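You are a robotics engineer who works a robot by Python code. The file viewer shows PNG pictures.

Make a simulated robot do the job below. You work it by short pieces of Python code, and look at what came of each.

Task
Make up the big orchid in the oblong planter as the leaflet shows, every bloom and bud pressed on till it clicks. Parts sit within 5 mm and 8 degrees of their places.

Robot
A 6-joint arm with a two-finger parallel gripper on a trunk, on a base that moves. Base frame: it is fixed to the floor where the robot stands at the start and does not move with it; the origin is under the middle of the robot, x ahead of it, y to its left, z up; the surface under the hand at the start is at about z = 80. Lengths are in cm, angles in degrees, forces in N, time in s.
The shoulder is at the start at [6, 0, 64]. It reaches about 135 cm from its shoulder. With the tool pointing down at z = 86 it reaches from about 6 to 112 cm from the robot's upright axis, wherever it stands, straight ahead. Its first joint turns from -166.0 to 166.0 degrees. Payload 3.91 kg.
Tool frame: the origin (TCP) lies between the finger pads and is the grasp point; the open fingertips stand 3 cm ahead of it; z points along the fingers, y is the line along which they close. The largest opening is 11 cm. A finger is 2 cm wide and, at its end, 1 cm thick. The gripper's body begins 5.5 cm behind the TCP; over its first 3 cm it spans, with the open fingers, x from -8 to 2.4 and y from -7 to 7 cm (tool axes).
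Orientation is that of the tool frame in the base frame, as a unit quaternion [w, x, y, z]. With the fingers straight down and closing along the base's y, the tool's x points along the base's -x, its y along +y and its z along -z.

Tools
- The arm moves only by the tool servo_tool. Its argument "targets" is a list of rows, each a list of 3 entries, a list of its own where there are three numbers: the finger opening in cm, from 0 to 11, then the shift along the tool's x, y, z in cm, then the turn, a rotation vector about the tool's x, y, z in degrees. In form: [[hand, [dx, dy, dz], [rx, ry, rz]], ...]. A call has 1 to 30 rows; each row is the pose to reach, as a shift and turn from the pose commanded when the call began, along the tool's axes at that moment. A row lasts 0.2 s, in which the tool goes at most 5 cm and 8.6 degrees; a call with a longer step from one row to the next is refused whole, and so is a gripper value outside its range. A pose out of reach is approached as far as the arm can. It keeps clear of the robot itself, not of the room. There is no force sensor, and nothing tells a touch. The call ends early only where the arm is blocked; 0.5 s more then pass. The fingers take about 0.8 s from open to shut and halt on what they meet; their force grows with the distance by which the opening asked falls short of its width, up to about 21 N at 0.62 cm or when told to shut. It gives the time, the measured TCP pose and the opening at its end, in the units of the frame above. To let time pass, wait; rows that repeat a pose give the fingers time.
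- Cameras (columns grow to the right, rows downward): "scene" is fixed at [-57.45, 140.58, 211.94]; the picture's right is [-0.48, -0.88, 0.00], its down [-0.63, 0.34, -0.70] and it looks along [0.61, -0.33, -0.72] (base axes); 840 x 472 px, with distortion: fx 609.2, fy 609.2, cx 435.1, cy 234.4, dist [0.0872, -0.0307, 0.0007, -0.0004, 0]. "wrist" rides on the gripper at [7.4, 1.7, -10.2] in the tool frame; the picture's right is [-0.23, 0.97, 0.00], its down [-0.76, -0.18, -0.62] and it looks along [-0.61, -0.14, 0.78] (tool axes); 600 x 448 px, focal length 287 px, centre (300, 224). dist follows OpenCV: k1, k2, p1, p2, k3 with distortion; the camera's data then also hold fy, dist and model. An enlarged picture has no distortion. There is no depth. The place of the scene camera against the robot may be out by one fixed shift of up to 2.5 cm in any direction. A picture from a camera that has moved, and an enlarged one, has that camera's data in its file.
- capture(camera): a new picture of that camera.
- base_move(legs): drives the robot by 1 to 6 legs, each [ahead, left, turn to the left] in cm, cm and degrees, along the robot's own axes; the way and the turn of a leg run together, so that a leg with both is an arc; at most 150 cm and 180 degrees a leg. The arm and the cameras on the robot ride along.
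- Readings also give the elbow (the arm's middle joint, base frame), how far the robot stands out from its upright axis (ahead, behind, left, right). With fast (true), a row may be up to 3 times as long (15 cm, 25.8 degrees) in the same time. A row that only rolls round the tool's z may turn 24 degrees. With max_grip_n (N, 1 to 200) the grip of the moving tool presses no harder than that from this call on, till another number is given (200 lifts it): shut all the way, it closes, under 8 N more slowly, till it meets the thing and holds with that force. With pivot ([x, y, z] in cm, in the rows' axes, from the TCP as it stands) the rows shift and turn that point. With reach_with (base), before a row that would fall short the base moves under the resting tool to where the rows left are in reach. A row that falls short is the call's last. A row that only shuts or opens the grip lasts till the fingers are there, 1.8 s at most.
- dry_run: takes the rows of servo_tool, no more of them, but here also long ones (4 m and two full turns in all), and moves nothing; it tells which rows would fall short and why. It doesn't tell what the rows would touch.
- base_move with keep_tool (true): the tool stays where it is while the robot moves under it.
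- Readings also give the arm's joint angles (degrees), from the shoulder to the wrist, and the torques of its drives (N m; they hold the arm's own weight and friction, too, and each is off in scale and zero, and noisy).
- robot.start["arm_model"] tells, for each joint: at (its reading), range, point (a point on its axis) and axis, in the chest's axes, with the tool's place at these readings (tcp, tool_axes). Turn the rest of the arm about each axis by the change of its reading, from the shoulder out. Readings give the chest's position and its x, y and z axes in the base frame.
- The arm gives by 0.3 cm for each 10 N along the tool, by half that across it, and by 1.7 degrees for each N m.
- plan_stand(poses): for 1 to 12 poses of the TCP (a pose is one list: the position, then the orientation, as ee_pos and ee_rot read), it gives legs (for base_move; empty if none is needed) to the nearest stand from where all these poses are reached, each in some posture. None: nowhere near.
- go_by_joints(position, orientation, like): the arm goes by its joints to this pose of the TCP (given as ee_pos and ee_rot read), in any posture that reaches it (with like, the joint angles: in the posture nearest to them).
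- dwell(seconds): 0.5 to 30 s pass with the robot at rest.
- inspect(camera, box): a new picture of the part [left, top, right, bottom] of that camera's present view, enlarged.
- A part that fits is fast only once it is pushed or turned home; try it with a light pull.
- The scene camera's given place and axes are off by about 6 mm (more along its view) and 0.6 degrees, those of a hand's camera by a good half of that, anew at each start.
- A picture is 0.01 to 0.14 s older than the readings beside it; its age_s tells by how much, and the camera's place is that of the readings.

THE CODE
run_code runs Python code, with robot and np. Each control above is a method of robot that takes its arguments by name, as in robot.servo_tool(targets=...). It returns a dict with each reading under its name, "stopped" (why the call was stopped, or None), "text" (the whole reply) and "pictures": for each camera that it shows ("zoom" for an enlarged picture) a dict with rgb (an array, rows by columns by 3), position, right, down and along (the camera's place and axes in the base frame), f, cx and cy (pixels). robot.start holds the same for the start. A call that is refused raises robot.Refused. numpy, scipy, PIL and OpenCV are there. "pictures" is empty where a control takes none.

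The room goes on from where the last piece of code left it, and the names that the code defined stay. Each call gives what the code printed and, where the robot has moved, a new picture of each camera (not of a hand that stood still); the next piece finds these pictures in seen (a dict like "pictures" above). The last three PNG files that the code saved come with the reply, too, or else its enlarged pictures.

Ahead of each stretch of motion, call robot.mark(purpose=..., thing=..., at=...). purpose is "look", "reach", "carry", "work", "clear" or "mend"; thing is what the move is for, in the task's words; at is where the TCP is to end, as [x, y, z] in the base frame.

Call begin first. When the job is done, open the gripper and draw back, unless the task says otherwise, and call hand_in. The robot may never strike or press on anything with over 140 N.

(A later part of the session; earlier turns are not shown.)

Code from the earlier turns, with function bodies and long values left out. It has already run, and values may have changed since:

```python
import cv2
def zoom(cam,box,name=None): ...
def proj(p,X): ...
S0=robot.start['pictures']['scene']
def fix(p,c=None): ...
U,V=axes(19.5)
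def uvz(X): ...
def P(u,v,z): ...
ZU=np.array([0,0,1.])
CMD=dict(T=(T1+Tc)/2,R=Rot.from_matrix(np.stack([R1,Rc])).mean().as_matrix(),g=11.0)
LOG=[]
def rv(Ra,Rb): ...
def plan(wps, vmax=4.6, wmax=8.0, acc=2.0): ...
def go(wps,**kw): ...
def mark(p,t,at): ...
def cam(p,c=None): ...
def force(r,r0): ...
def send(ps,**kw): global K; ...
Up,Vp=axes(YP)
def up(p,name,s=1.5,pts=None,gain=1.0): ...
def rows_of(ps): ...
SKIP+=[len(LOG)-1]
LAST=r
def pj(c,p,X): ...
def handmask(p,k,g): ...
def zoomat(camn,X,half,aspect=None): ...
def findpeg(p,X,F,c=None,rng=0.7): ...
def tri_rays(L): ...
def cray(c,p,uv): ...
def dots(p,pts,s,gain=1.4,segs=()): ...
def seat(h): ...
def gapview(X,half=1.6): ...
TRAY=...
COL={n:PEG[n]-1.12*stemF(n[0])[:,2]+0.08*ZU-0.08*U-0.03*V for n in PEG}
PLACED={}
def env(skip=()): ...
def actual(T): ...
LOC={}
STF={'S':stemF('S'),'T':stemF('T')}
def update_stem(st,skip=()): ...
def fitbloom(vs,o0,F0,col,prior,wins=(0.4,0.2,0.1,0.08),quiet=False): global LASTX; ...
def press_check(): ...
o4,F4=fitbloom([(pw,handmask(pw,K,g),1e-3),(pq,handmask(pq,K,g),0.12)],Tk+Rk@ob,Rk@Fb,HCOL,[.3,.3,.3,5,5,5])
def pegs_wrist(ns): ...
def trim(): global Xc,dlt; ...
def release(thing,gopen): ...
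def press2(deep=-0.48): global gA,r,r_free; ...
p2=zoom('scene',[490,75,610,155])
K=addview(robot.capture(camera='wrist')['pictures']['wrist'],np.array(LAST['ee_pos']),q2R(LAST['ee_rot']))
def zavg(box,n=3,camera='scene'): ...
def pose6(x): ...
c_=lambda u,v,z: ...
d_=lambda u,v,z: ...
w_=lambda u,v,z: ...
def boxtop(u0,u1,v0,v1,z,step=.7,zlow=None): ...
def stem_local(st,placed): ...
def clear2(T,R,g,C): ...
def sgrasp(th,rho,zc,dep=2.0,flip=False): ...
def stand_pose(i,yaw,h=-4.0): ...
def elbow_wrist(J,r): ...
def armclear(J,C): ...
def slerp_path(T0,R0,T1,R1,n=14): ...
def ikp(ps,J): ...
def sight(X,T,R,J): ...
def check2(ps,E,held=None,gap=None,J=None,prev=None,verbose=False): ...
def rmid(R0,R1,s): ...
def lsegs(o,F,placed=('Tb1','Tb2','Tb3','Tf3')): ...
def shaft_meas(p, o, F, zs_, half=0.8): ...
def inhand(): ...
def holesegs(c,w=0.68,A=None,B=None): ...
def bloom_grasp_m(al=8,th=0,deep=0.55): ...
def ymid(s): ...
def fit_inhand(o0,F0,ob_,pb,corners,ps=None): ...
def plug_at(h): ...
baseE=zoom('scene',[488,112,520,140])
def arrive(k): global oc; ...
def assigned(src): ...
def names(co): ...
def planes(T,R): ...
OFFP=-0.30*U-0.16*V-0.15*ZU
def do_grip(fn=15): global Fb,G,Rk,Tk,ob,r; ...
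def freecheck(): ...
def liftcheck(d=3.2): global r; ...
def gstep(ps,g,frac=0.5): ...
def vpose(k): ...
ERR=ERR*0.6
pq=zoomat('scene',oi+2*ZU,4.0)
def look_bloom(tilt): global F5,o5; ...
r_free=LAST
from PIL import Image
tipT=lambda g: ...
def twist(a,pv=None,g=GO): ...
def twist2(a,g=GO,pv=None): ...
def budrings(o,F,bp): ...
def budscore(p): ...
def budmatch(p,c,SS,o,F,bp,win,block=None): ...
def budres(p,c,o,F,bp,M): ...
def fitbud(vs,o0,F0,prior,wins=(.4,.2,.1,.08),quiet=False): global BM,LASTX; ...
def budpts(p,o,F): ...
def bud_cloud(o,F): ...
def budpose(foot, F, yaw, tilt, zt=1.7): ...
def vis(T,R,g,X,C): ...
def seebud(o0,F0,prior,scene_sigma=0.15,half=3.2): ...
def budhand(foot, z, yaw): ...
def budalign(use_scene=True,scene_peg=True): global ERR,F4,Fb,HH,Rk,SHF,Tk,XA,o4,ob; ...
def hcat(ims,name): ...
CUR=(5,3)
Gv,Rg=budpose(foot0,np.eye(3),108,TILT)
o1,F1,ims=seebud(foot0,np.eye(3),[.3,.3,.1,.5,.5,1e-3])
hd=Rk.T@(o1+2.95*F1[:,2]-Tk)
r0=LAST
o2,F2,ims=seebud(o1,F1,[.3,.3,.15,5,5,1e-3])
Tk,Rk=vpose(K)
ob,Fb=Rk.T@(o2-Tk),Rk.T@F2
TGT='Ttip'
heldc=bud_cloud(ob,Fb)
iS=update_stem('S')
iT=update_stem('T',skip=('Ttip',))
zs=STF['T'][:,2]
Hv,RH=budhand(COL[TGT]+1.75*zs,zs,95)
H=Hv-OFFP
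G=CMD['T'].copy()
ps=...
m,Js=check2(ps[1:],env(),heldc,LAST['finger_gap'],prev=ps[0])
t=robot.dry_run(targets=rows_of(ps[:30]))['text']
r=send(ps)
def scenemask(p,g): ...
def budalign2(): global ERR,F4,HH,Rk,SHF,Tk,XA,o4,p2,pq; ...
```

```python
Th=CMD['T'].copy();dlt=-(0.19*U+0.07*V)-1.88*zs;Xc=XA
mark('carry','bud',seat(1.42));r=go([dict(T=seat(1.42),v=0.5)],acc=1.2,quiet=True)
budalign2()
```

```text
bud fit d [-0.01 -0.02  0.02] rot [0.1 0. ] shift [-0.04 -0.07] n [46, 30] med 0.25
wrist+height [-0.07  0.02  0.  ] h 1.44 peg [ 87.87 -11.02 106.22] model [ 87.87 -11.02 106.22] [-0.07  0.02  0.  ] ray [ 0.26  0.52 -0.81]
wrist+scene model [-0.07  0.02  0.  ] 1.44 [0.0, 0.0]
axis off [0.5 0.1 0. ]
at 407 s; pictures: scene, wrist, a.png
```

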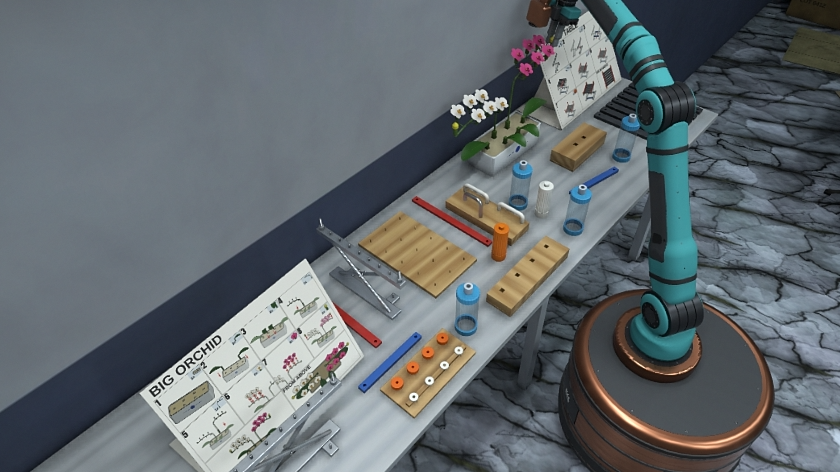

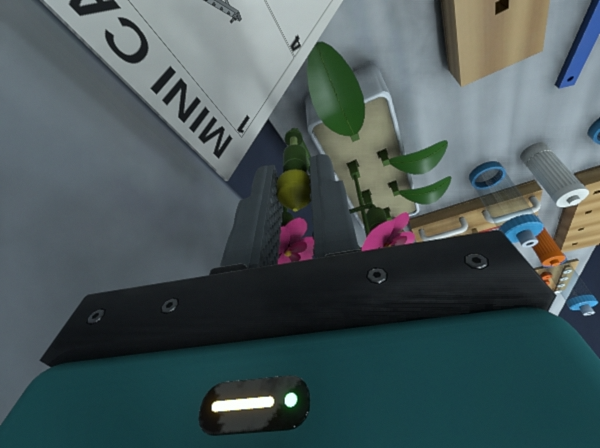

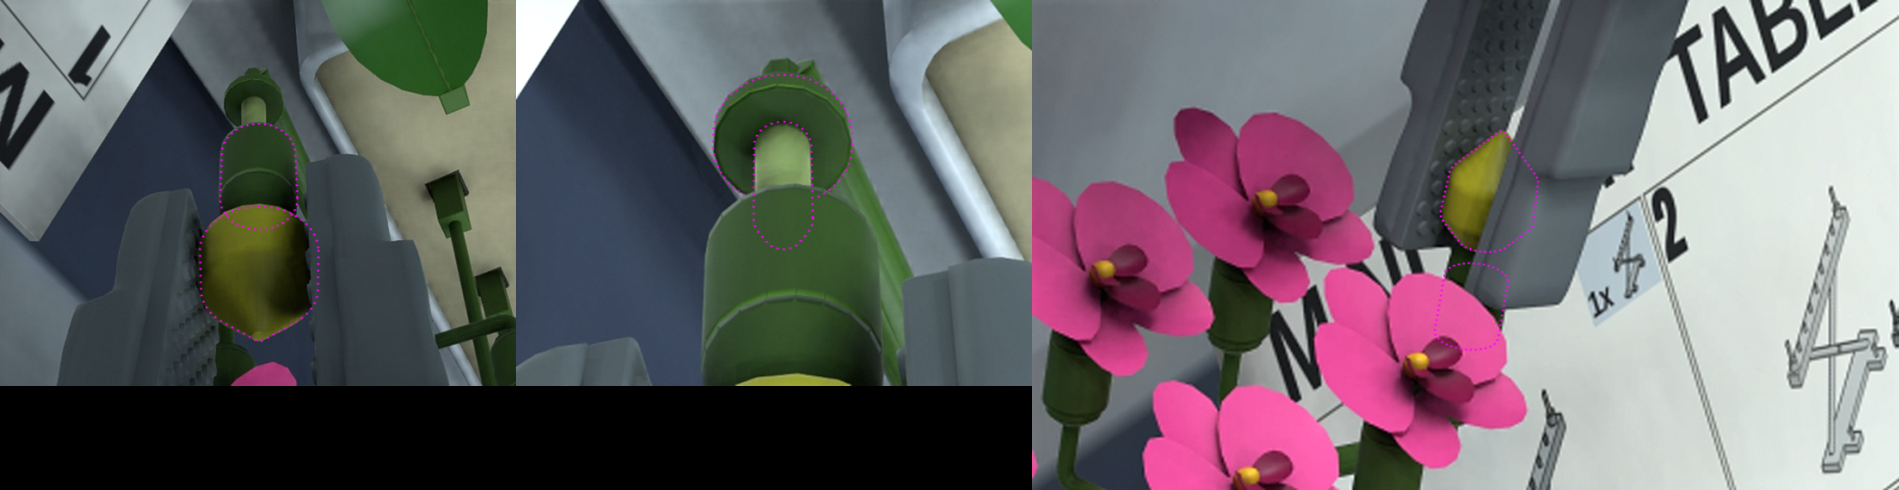

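```python
trim();print(press_check())
base0=zavg([462,112,545,175]);top0=zavg([505,28,565,80])
ok=press2(-0.55)
b=zavg([462,112,545,175]);hcat([up(base0,None,1.1,gain=1.3),up(b,None,1.1,gain=1.3)],'b.png')
wA=zoomat('wrist',Xc+0.5*ZU,2.0);topA=zavg([505,28,565,80])
hcat([up(wA,None,1.2,gain=1.6),up(topA,None,1.2,gain=1.3)],'a.png')
```

```text
clearance {'finger': (0.72, 3), 'body': (4.98, 3), 'gopro': (2.8, 3), 'cam': (13.9, 3), 'wall': (np.float64(4.9), 0)} rows 4
0.72
engaged [-1.   0.2 -0.9] [-0.21 -0.05 -0.17]
pressed [ 0.7 -5.2  8.4] give 0.49
at 410 s; pictures: scene, wrist, b.png, a.png
```

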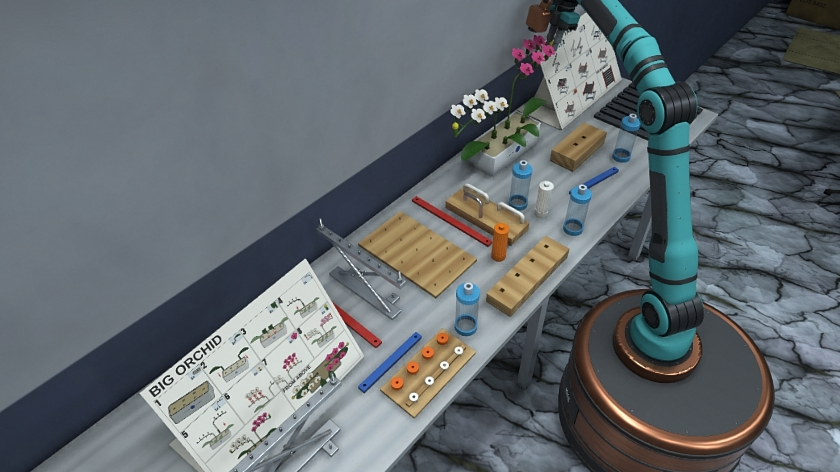

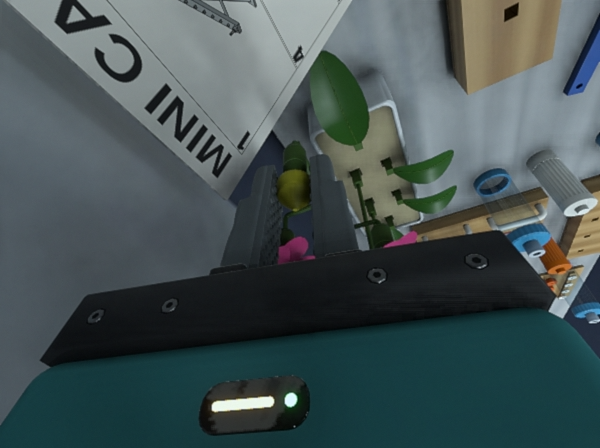

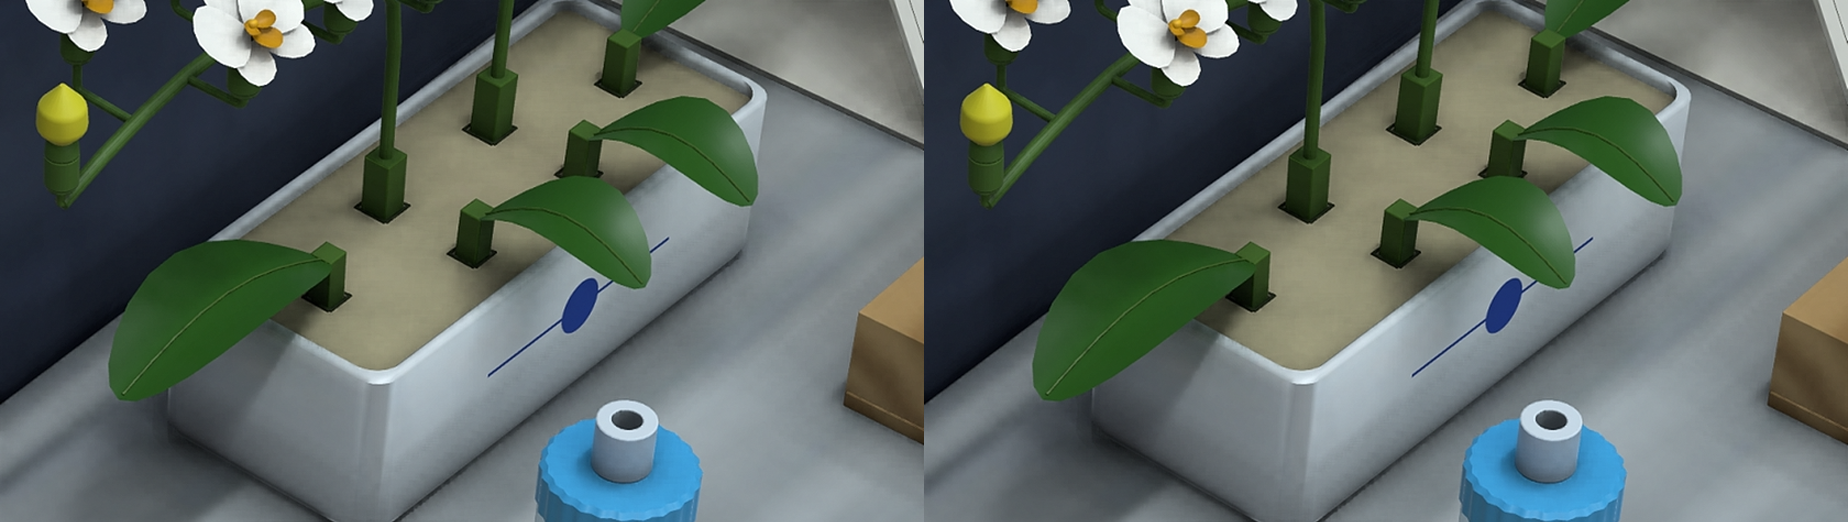

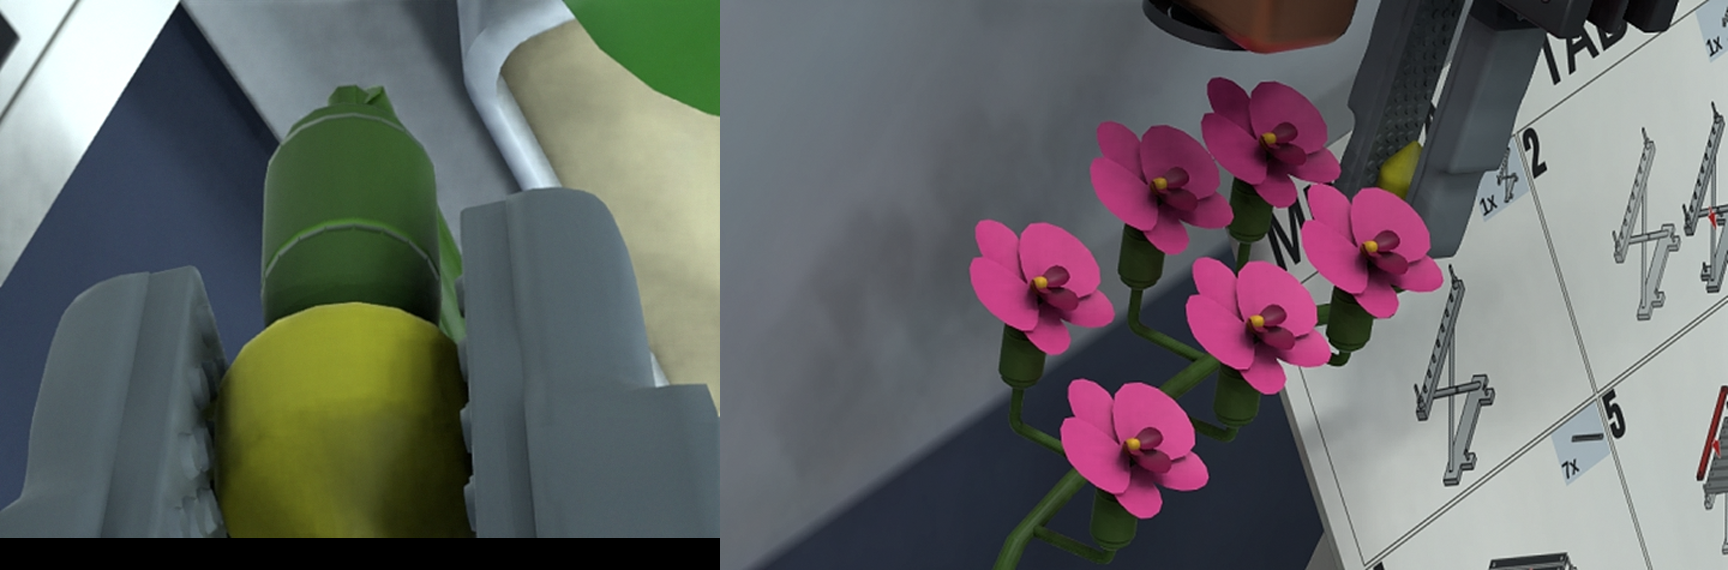

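```python
mark('work','bud',seat(0.5))
r=go([dict(T=seat(0.5)+0.22*Vp,v=0.45)],acc=1.2,quiet=True);SKIP.append(len(LOG)-1);print('pull',force(r,r_free)[0],uvz(vpose(K)[0]-CMD['T']))
Tk,Rk=vpose(K)
wB=zoomat('wrist',Tk+Rk@ob+0.5*ZU,2.0);topB=zavg([505,28,565,80])
hcat([up(wA,None,1.2,gain=1.6),up(wB,None,1.2,gain=1.6)],'a.png')
hcat([up(top0,None,1.1,gain=1.3),up(topB,None,1.1,gain=1.3)],'b.png')
```

```text
pull [ 0.6 -0.4 -1. ] [-0.19  0.02 -0.12]
at 411 s; pictures: scene, wrist, a.png, b.png
```

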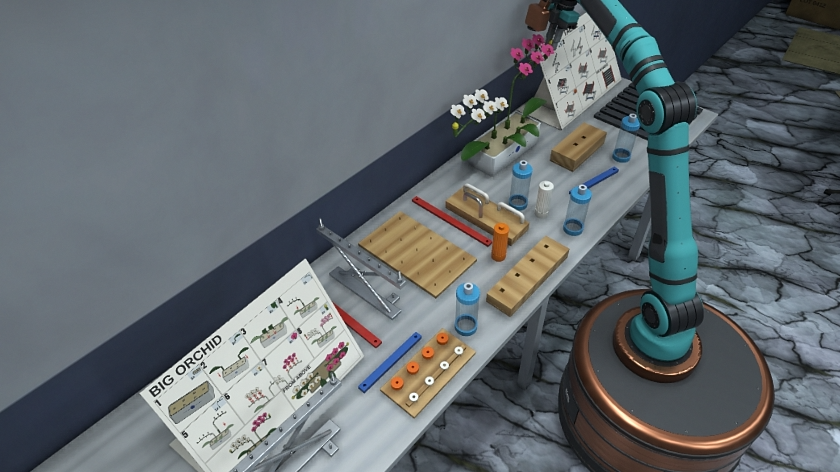

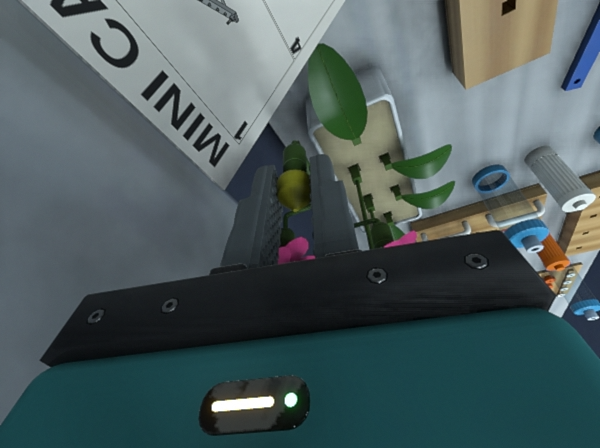

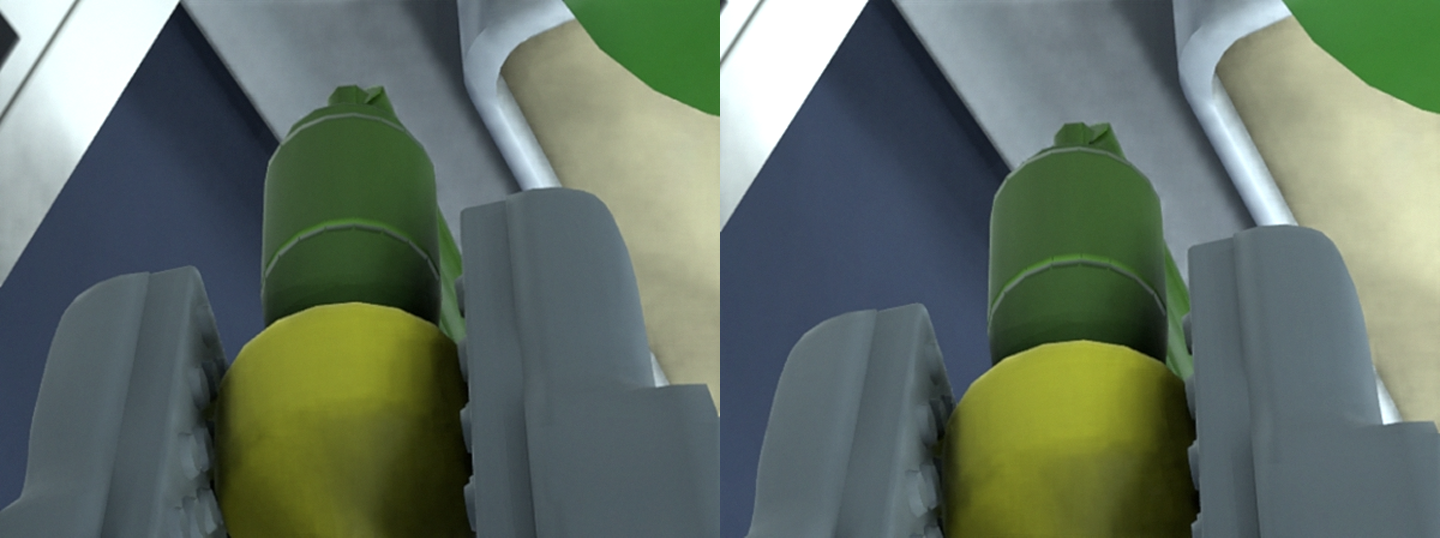

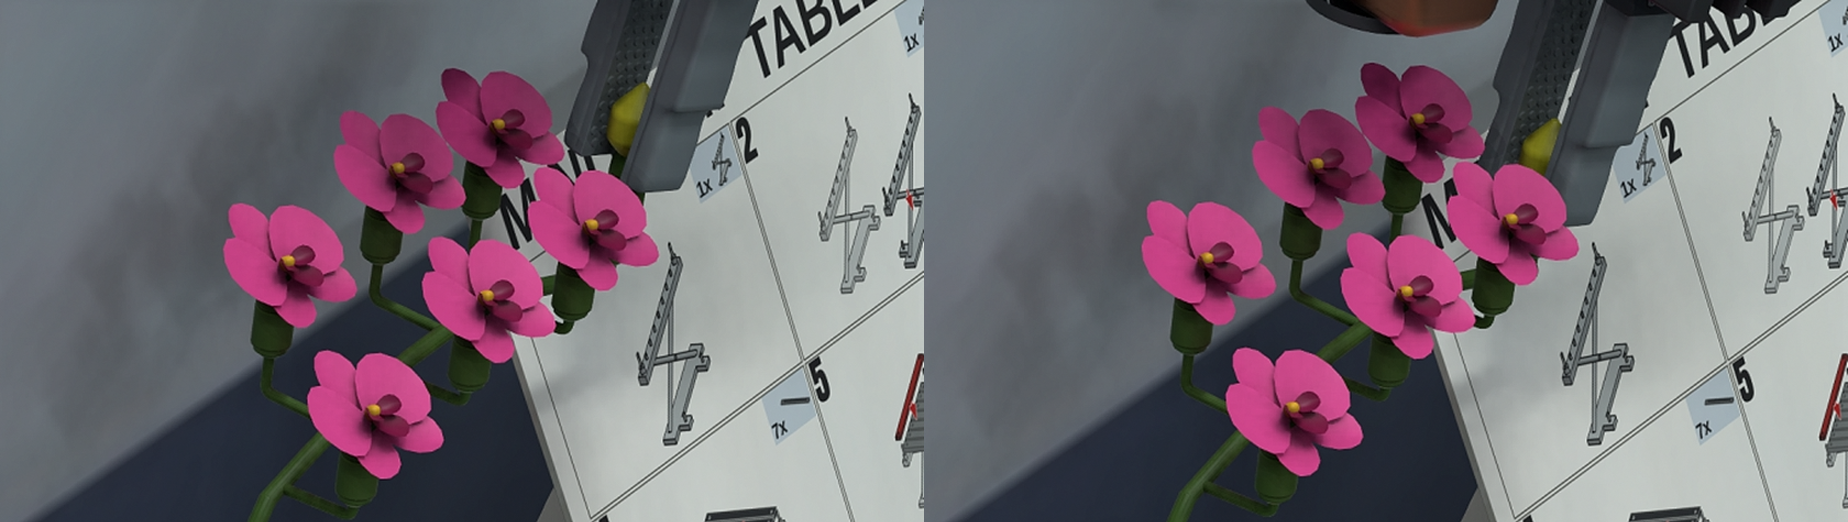

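```python
T=seat(-0.05);mark('work','bud',T)
r=send(plan([dict(T=T,v=0.45)],acc=1.2),quiet=True);SKIP.append(len(LOG)-1)
mark('clear','bud',T);r=send([(T,CMD['R'],3.3)],quiet=True);SKIP.append(len(LOG)-1)
PLACED['Ttip']=(COL['Ttip'],STF['T']);LASTPEG='Ttip'
pw=zoomat('wrist',COL['Ttip']+2*ZU,3.4)
o5,F5=fitbud([(pw,handmask(pw,K,LAST['finger_gap']),1e-3)],COL['Ttip'],STF['T'],[.4,.4,.05,2,2,1e-3])
Tk,Rk=vpose(K);print('gap',LAST['finger_gap'],'head in tool',(Rk.T@(o5+2.95*F5[:,2]-Tk)).round(2),uvz(o5-COL['Ttip']))
hcat([dots(pw,budpts(pw,o5,F5),1.2,gain=1.4),update_stem('T')],'a.png')
b=zoom('scene',[488,112,520,140]);hcat([up(baseE,None,0.9,gain=1.3),up(b,None,0.9,gain=1.3)],'b.png')
R0_=CMD['R'].copy();T0_=CMD['T'].copy()
wps=[dict(T=T0_-4.5*R0_[:,2]+0.4*R0_[:,0],b=1.0,v=1.8),dict(T=P(86,-15,123),b=4),dict(T=P(68,-20,124))]
ps=plan(wps);m,Js=check2(ps,env(),verbose=True)
print(robot.dry_run(targets=rows_of(ps))['text'])
```

```text
bud fit d [-0.08  0.05  0.02] rot [0.2 0.3] shift [] n [89] med 0.26
gap 3.35 head in tool [ 0.02 -0.01  1.42] [-0.09  0.05  0.03]
stem T pitch/roll/yaw [ 0.  -0.1 -0.1] shift [-0.01 -0.01  0.04] {}
0 [ 87.87 -11.74 111.92] [  55.   13.  103. -101.] {'finger': 0.58} 
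1 [ 87.69 -12.27 113.61] [  52.   13.  105. -101.] {'finger': 0.59} 
2 [ 87.48 -12.8  115.34] [  49.   14.  108. -100.] {'finger': 1.58} 
3 [ 86.92 -13.64 118.27] [  43.   14.  112. -100.] {} 
4 [ 85.22 -15.   122.11] [  34.   15.  118. -100.] {} 
5 [ 81.12 -16.36 123.27] [  39.   14.  118. -103.] {} 
6 [ 76.73 -17.58 123.52] [  46.   14.  117. -106.] {} 
7 [ 72.36 -18.79 123.76] [  51.   14.  116. -109.] {} 
8 [ 69.23 -19.66 123.93] [  54.   14.  115. -111.] {} 
9 [ 68. -20. 124.] [  55.   13.  115. -112.] {} 
clear {'finger': (0.58, 0), 'body': (5.55, 0), 'gopro': (3.37, 0), 'cam': (13.08, 0), 'back': (10.18, 0), 'wall': (4.9, 0), 'table': (35.9, 0), 'arm': (15.2, 0)} rows 10 max joint step [3. 4. 0. 8. 1. 6. 3.]
would fall short: row 5, 6 (row 5: joint 5 at its end (1 is at the shoulder); short by 1.2 cm and 1.0 degrees; another posture of the arm reaches the last pose; with reach_with the robot looks for a place from which the rows are in reach)
at 412 s; pictures: scene, wrist, a.png, b.png
```

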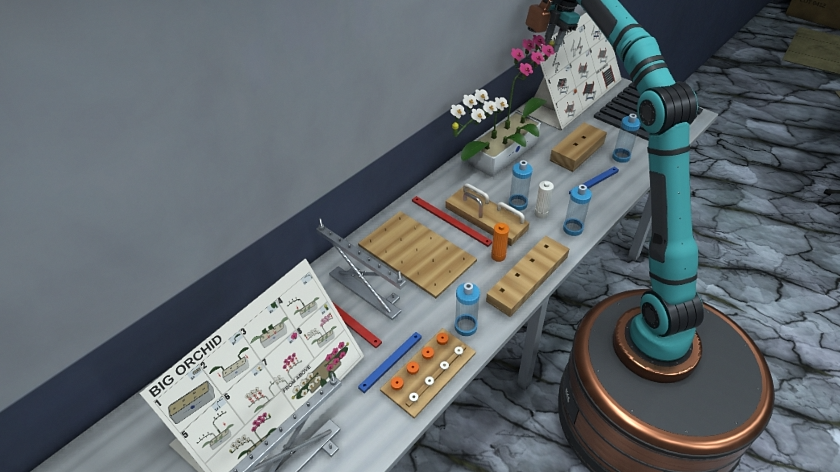

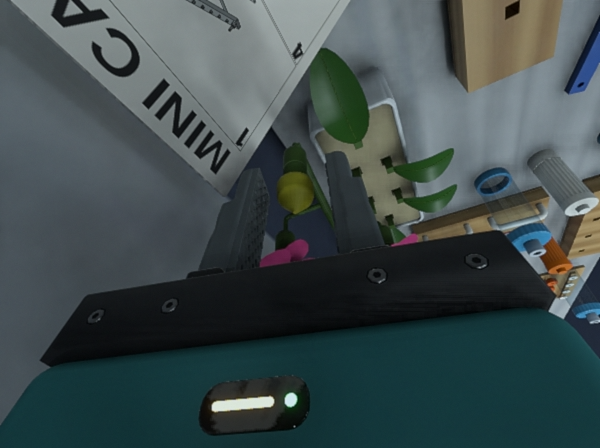

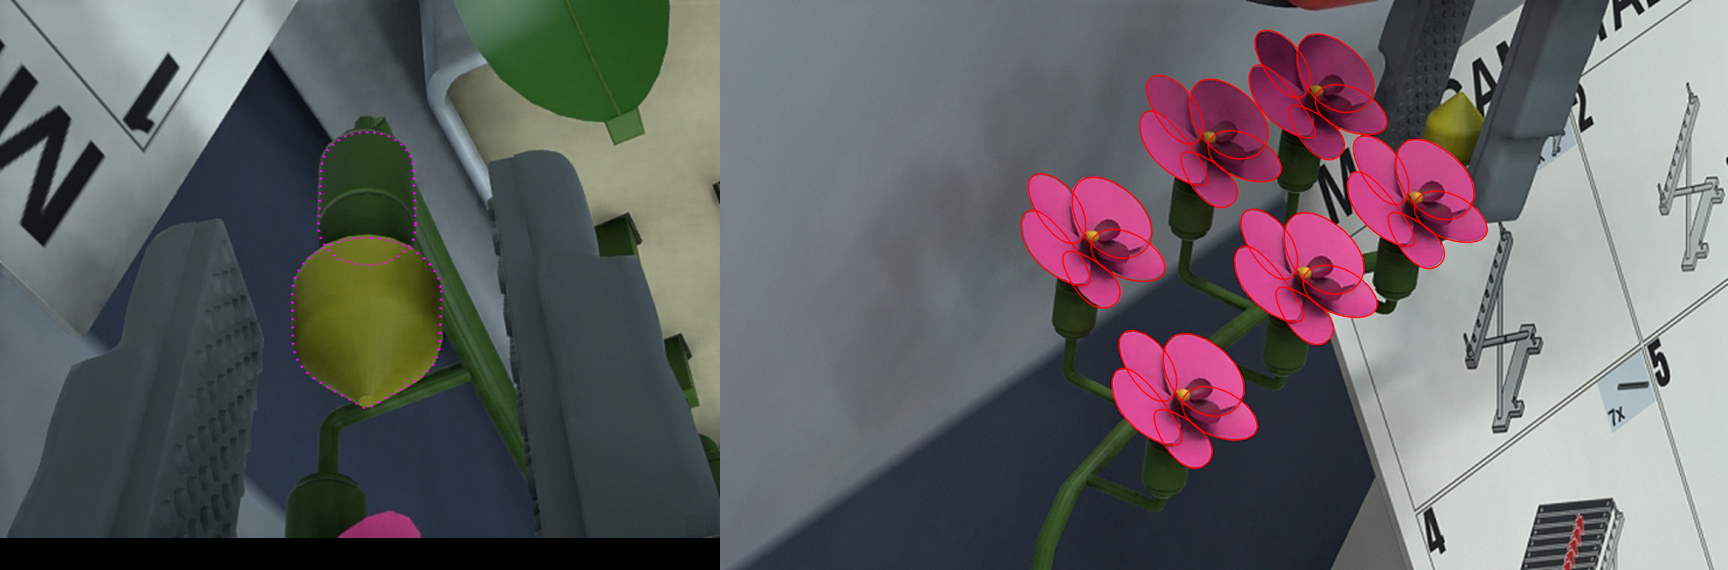

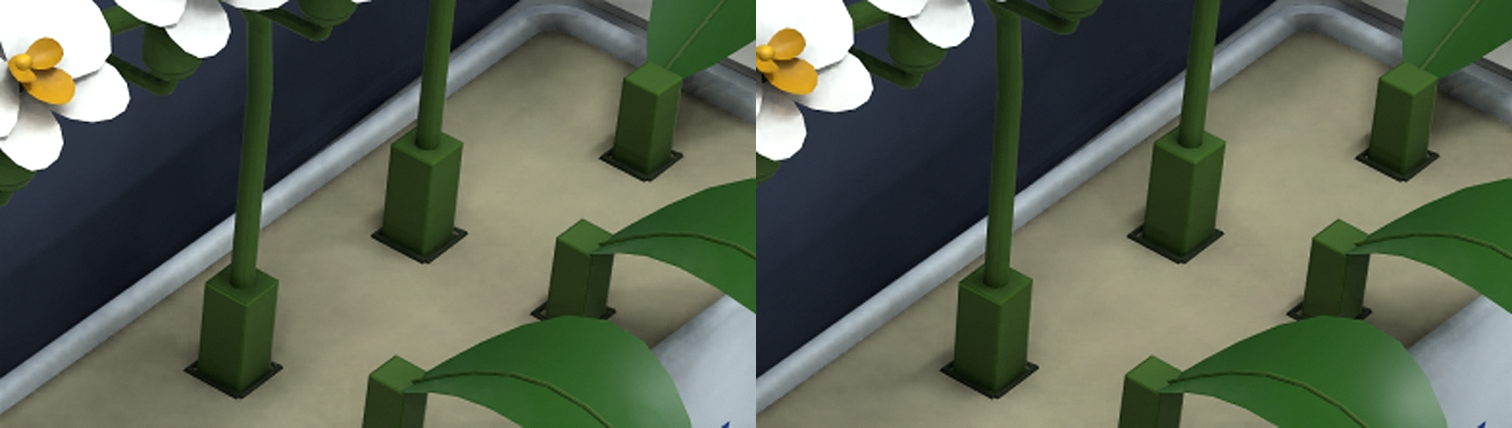

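```python
wps=[dict(T=T0_-4.5*R0_[:,2]+0.4*R0_[:,0],b=1.0,v=1.8),dict(T=P(86.3,-14,118.5),b=2.5),dict(T=P(70,-14,118.5))]
ps=gstep(plan(wps),7.0,0.6);m,Js=check2(ps,env(),verbose=True)
t=robot.dry_run(targets=rows_of(ps))['text'];print(t);assert m>0.4 and 'every row' in t
mark('clear','bud',ps[-1][0]);r=send(ps)
hcat([update_stem('S'),update_stem('T')],'a.png')
up(zavg([440,25,580,180]),'b.png',2.0,gain=1.3)
up(robot.capture(camera='wrist')['pictures']['wrist'],'c.png',2.0,gain=1.2)
```

```text
0 [ 87.87 -11.72 111.84] [  55.   13.  103. -101.] {'finger': 0.58} 
1 [ 87.71 -12.22 113.46] [  52.   13.  105. -101.] {'finger': 0.58} 
2 [ 87.48 -12.74 115.06] [  49.   14.  107. -100.] {'finger': 1.4} 
3 [ 86.59 -13.59 117.4 ] [  45.   14.  111. -101.] {} 
4 [ 82.78 -14.   118.5 ] [  50.   14.  110. -102.] {} 
5 [ 78.43 -14.   118.5 ] [  57.   13.  108. -105.] {} 
6 [ 74.15 -14.   118.5 ] [  63.   13.  107. -107.] {} 
7 [ 71.18 -14.   118.5 ] [  66.   13.  107. -109.] {} 
8 [ 70.  -14.  118.5] [  68.   13.  107. -109.] {} 
clear {'finger': (0.58, 0), 'body': (5.51, 0), 'gopro': (3.33, 0), 'cam': (13.04, 0), 'back': (10.14, 0), 'wall': (4.9, 0), 'table': (35.8, 0), 'arm': (15.1, 0)} rows 9 max joint step [2. 5. 0. 7. 0. 3. 2.]
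every row is in reach
t 414.1 rows 9 cmd [ 70.  -14.  118.5] ee-cmd [-0.22 -0.03 -0.22] [ 0.14 -0.07 -0.26] cam-cmd [-0.26 -0.07 -0.04] [-0.02 -0.04 -0.2 ] gap 7.01 
  J [37.5, 9.0, 0.0, 68.1, 13.1, 106.4, -109.9] tq [0.25, -35.55, -0.91, -20.78, 0.44, -0.14, -0.17]
stem S pitch/roll/yaw [-0.  -0.3  0.1] shift [-0.   -0.    0.01] {}
stem T pitch/roll/yaw [-0.  -0.2 -0. ] shift [-0.   -0.01  0.04] {}
at 414 s; pictures: scene, wrist, a.png, b.png, c.png
```

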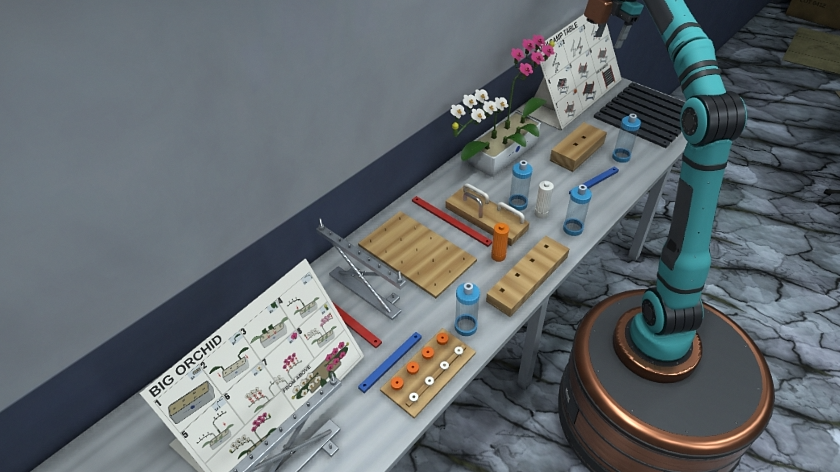

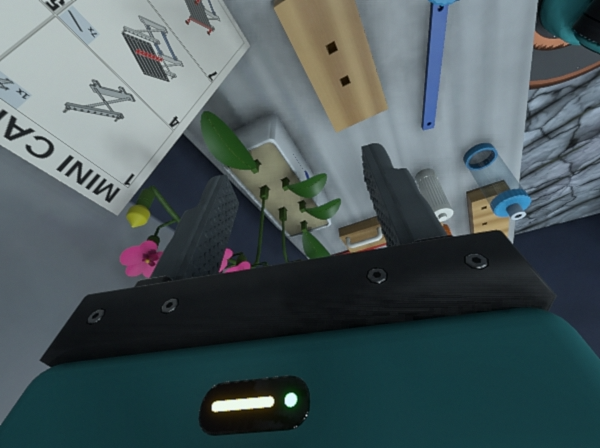

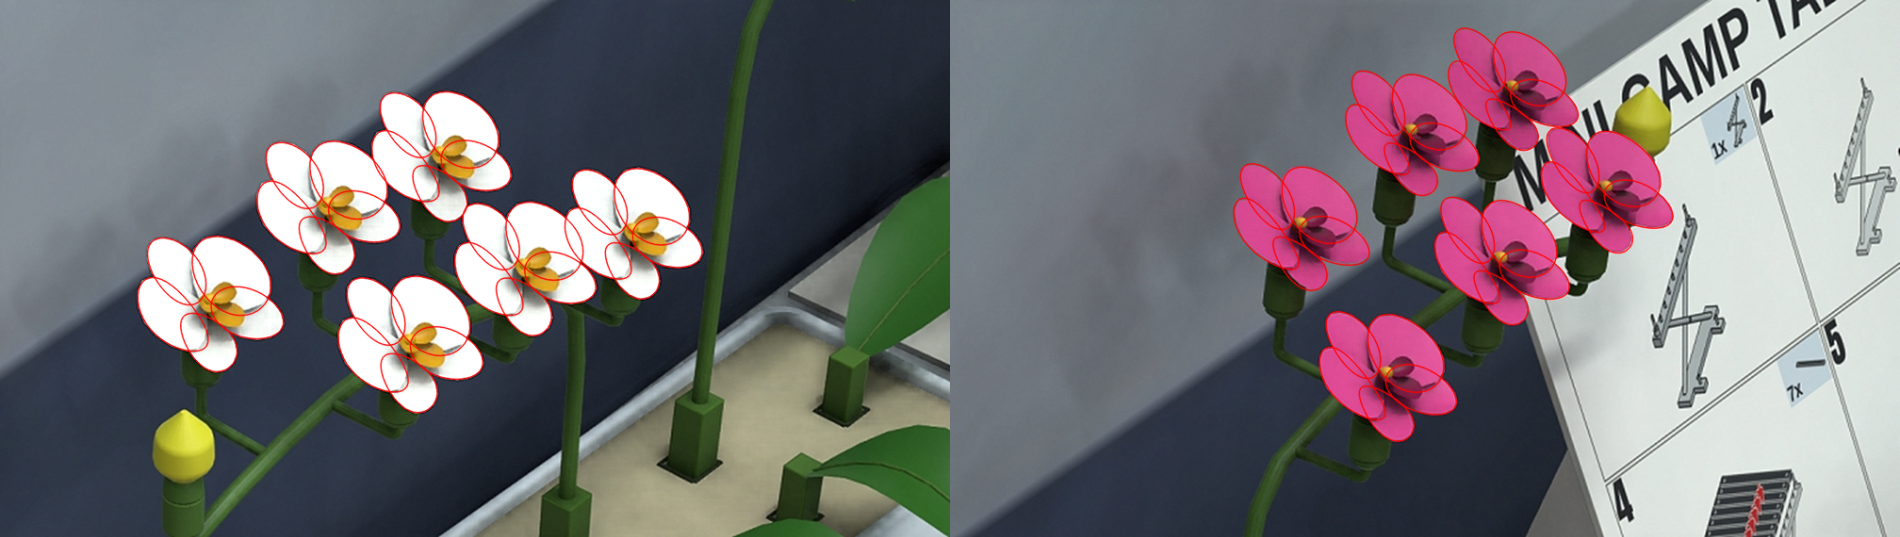

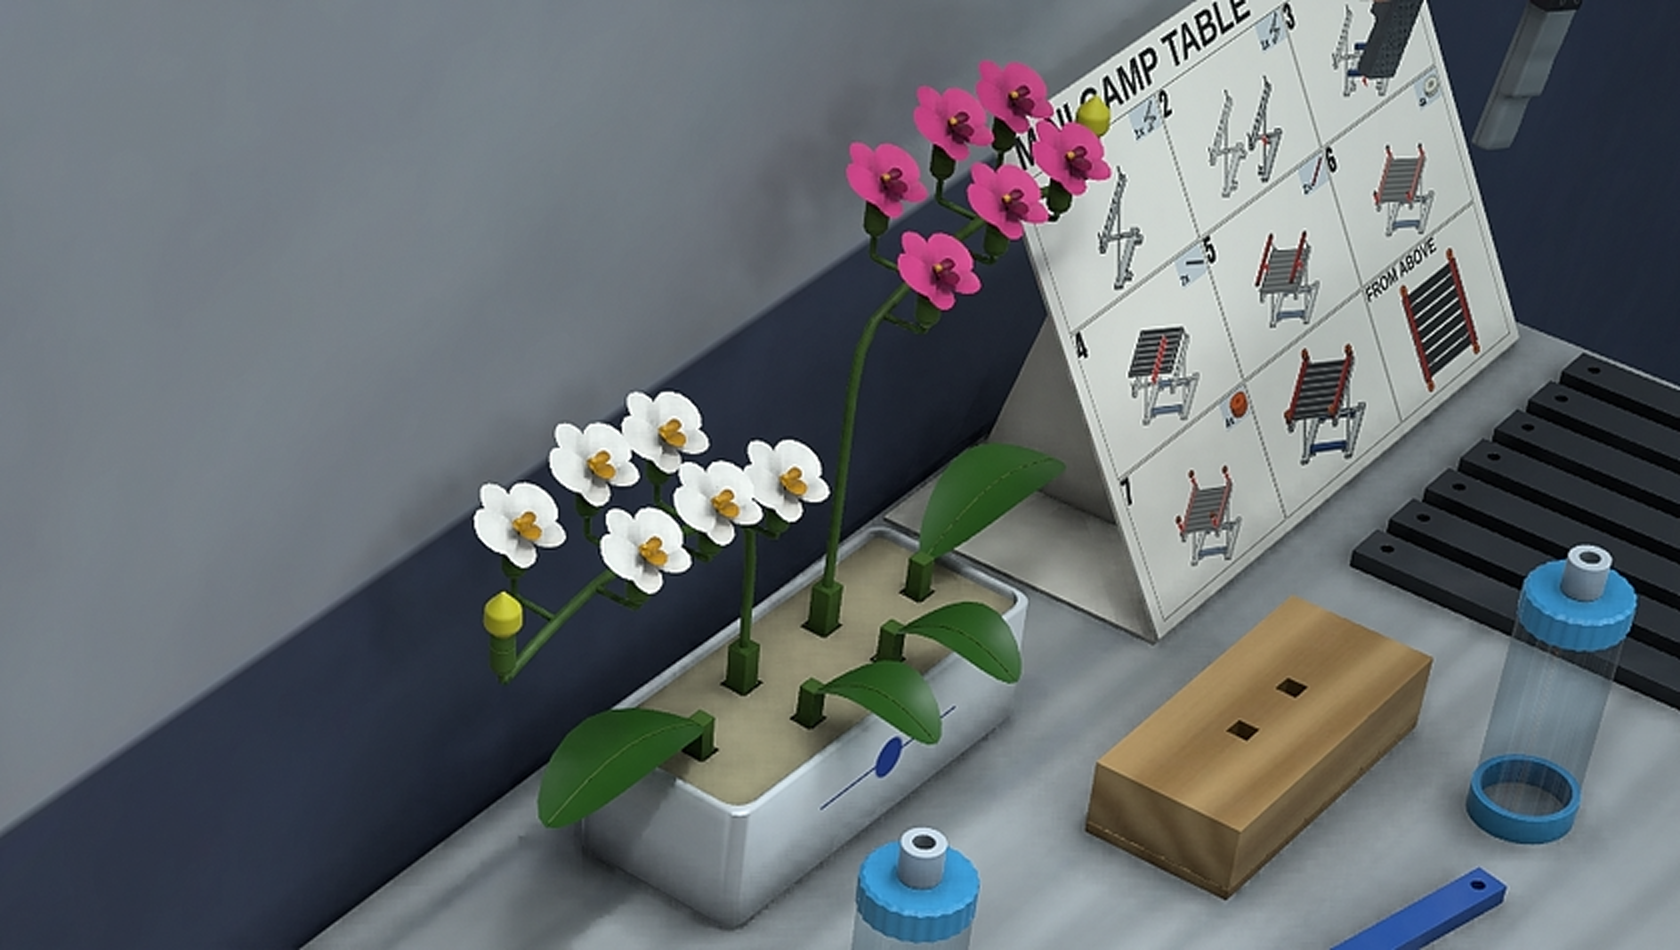

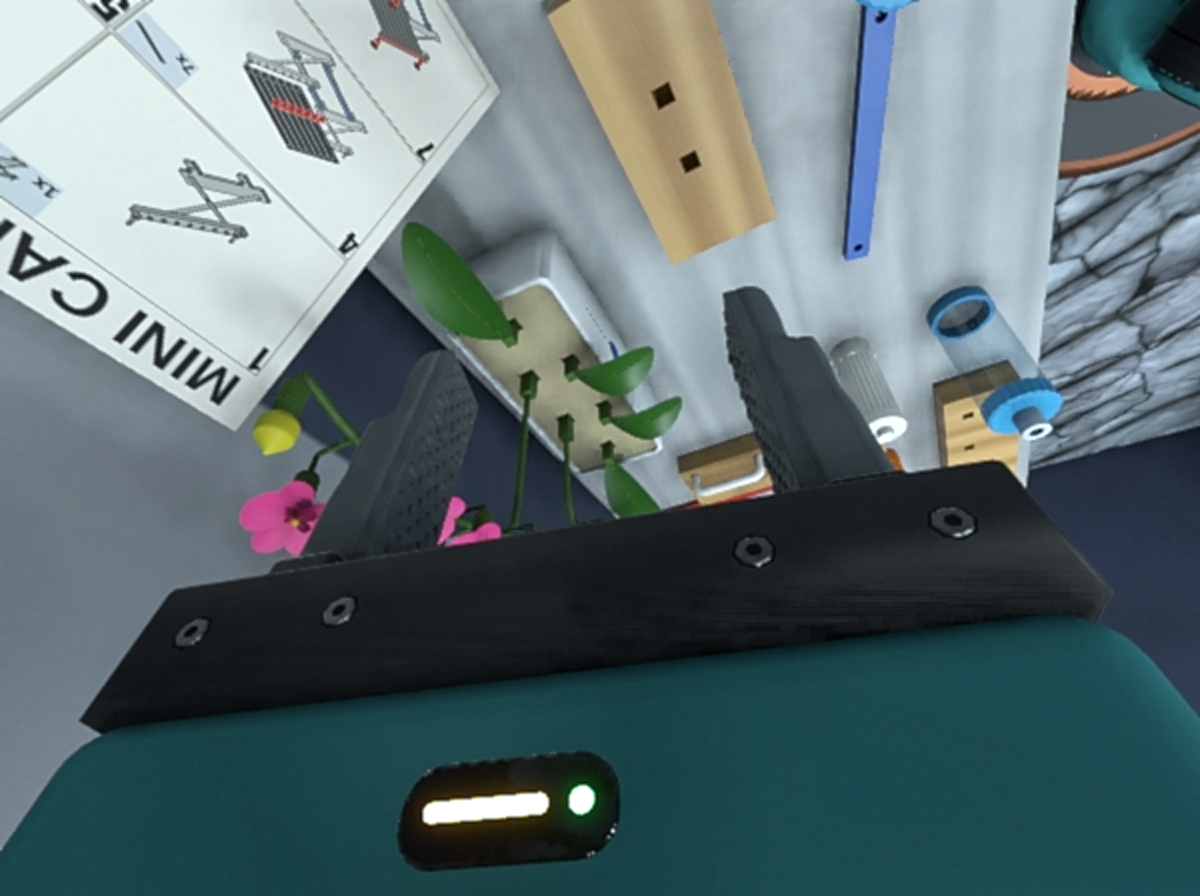

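```python
for st,box,col in(('S',[445,80,525,135],'w'),('T',[495,28,565,85],'p')):
    p=zavg(box)
    for n in sorted(PLACED):
        if n[0]!=st: continue
        o0,F0=PLACED[n];q=zoomat('scene',o0+2.5*ZU,3.6)
        if n.endswith('tip'):
            im=q['rgb'].astype(float);blk=cv2.dilate(((im[...,0]>1.4*im[...,1])&(im[...,2]>im[...,1])).astype(np.uint8),np.ones((9,9),np.uint8))>0
            o,F=fitbud([(q,blk,1e-3)],o0,F0,[.05,.05,.3,3,3,1e-3],wins=(.2,.1,.08),quiet=True)
        else: o,F=fitbloom([(q,None,1e-3)],o0,F0,col,[.05,.05,.3,3,3,5],wins=(.2,.1,.08),quiet=True)
        print(n,'offset cm',(F0.T@(o-o0)).round(2),'turn deg',rv(F0,F).round(1))
def crop(n):
    q=gapview(COL[n]);uv=pj(cam(q),q,COL[n])[0].astype(int);im=up(q,None,1.0,gain=2.4)
    return cv2.resize(im[uv[1]-70:uv[1]+50,uv[0]-55:uv[0]+55],None,fx=2.4,fy=2.4,interpolation=cv2.INTER_CUBIC)
rows=[np.hstack([crop(s+x) for x in('b1','b2','b3','f1','f2','f3','tip')]) for s in'ST']
Image.fromarray(np.vstack(rows)).save('a.png')
a=robot.start['pictures']['scene']['rgb'];b=robot.capture(camera='scene')['pictures']['scene']['rgb']
cut=lambda x:cv2.resize(x[0:472,130:730],None,fx=1.55,fy=1.55,interpolation=cv2.INTER_CUBIC)
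hcat([cut(a),cut(b)],'b.png')
up(zavg([135,255,370,472]),'c.png',2.0)
```

```text
Sb1 offset cm [0.   0.   0.01] turn deg [ 0.1 -0.1 -0. ]
Sb2 offset cm [ 0.    0.   -0.01] turn deg [ 0.1 -0.1  0.2]
Sb3 offset cm [-0.01  0.01 -0.  ] turn deg [ 0.1  0.1 -0.1]
Sf1 offset cm [-0.01  0.01 -0.  ] turn deg [ 0.2  0.1 -0.5]
Sf2 offset cm [-0.    0.01 -0.  ] turn deg [ 0.2  0.1 -0.5]
Sf3 offset cm [-0.    0.01 -0.01] turn deg [ 0.2  0.1 -0. ]
Stip offset cm [-0.02  0.07  0.02] turn deg [ 1.3  0.5 -0. ]
Tb1 offset cm [-0.03 -0.04 -0.  ] turn deg [-0.7  0.2 -0.5]
Tb2 offset cm [-0.03 -0.03 -0.01] turn deg [-0.4  0.3 -0.3]
Tb3 offset cm [-0.02 -0.02  0.01] turn deg [-0.1  0.3 -1.1]
Tf1 offset cm [-0.03 -0.02  0.  ] turn deg [-0.2  0.3  1.7]
Tf2 offset cm [-0.04 -0.02 -0.01] turn deg [-0.1  0.5 -0.1]
Tf3 offset cm [-0.03 -0.02 -0.01] turn deg [-0.1  0.3 -0. ]
Ttip offset cm [ 0.01  0.02 -0.02] turn deg [ 0.6 -0.5 -0. ]
at 414 s; pictures: a.png, b.png, c.png
```

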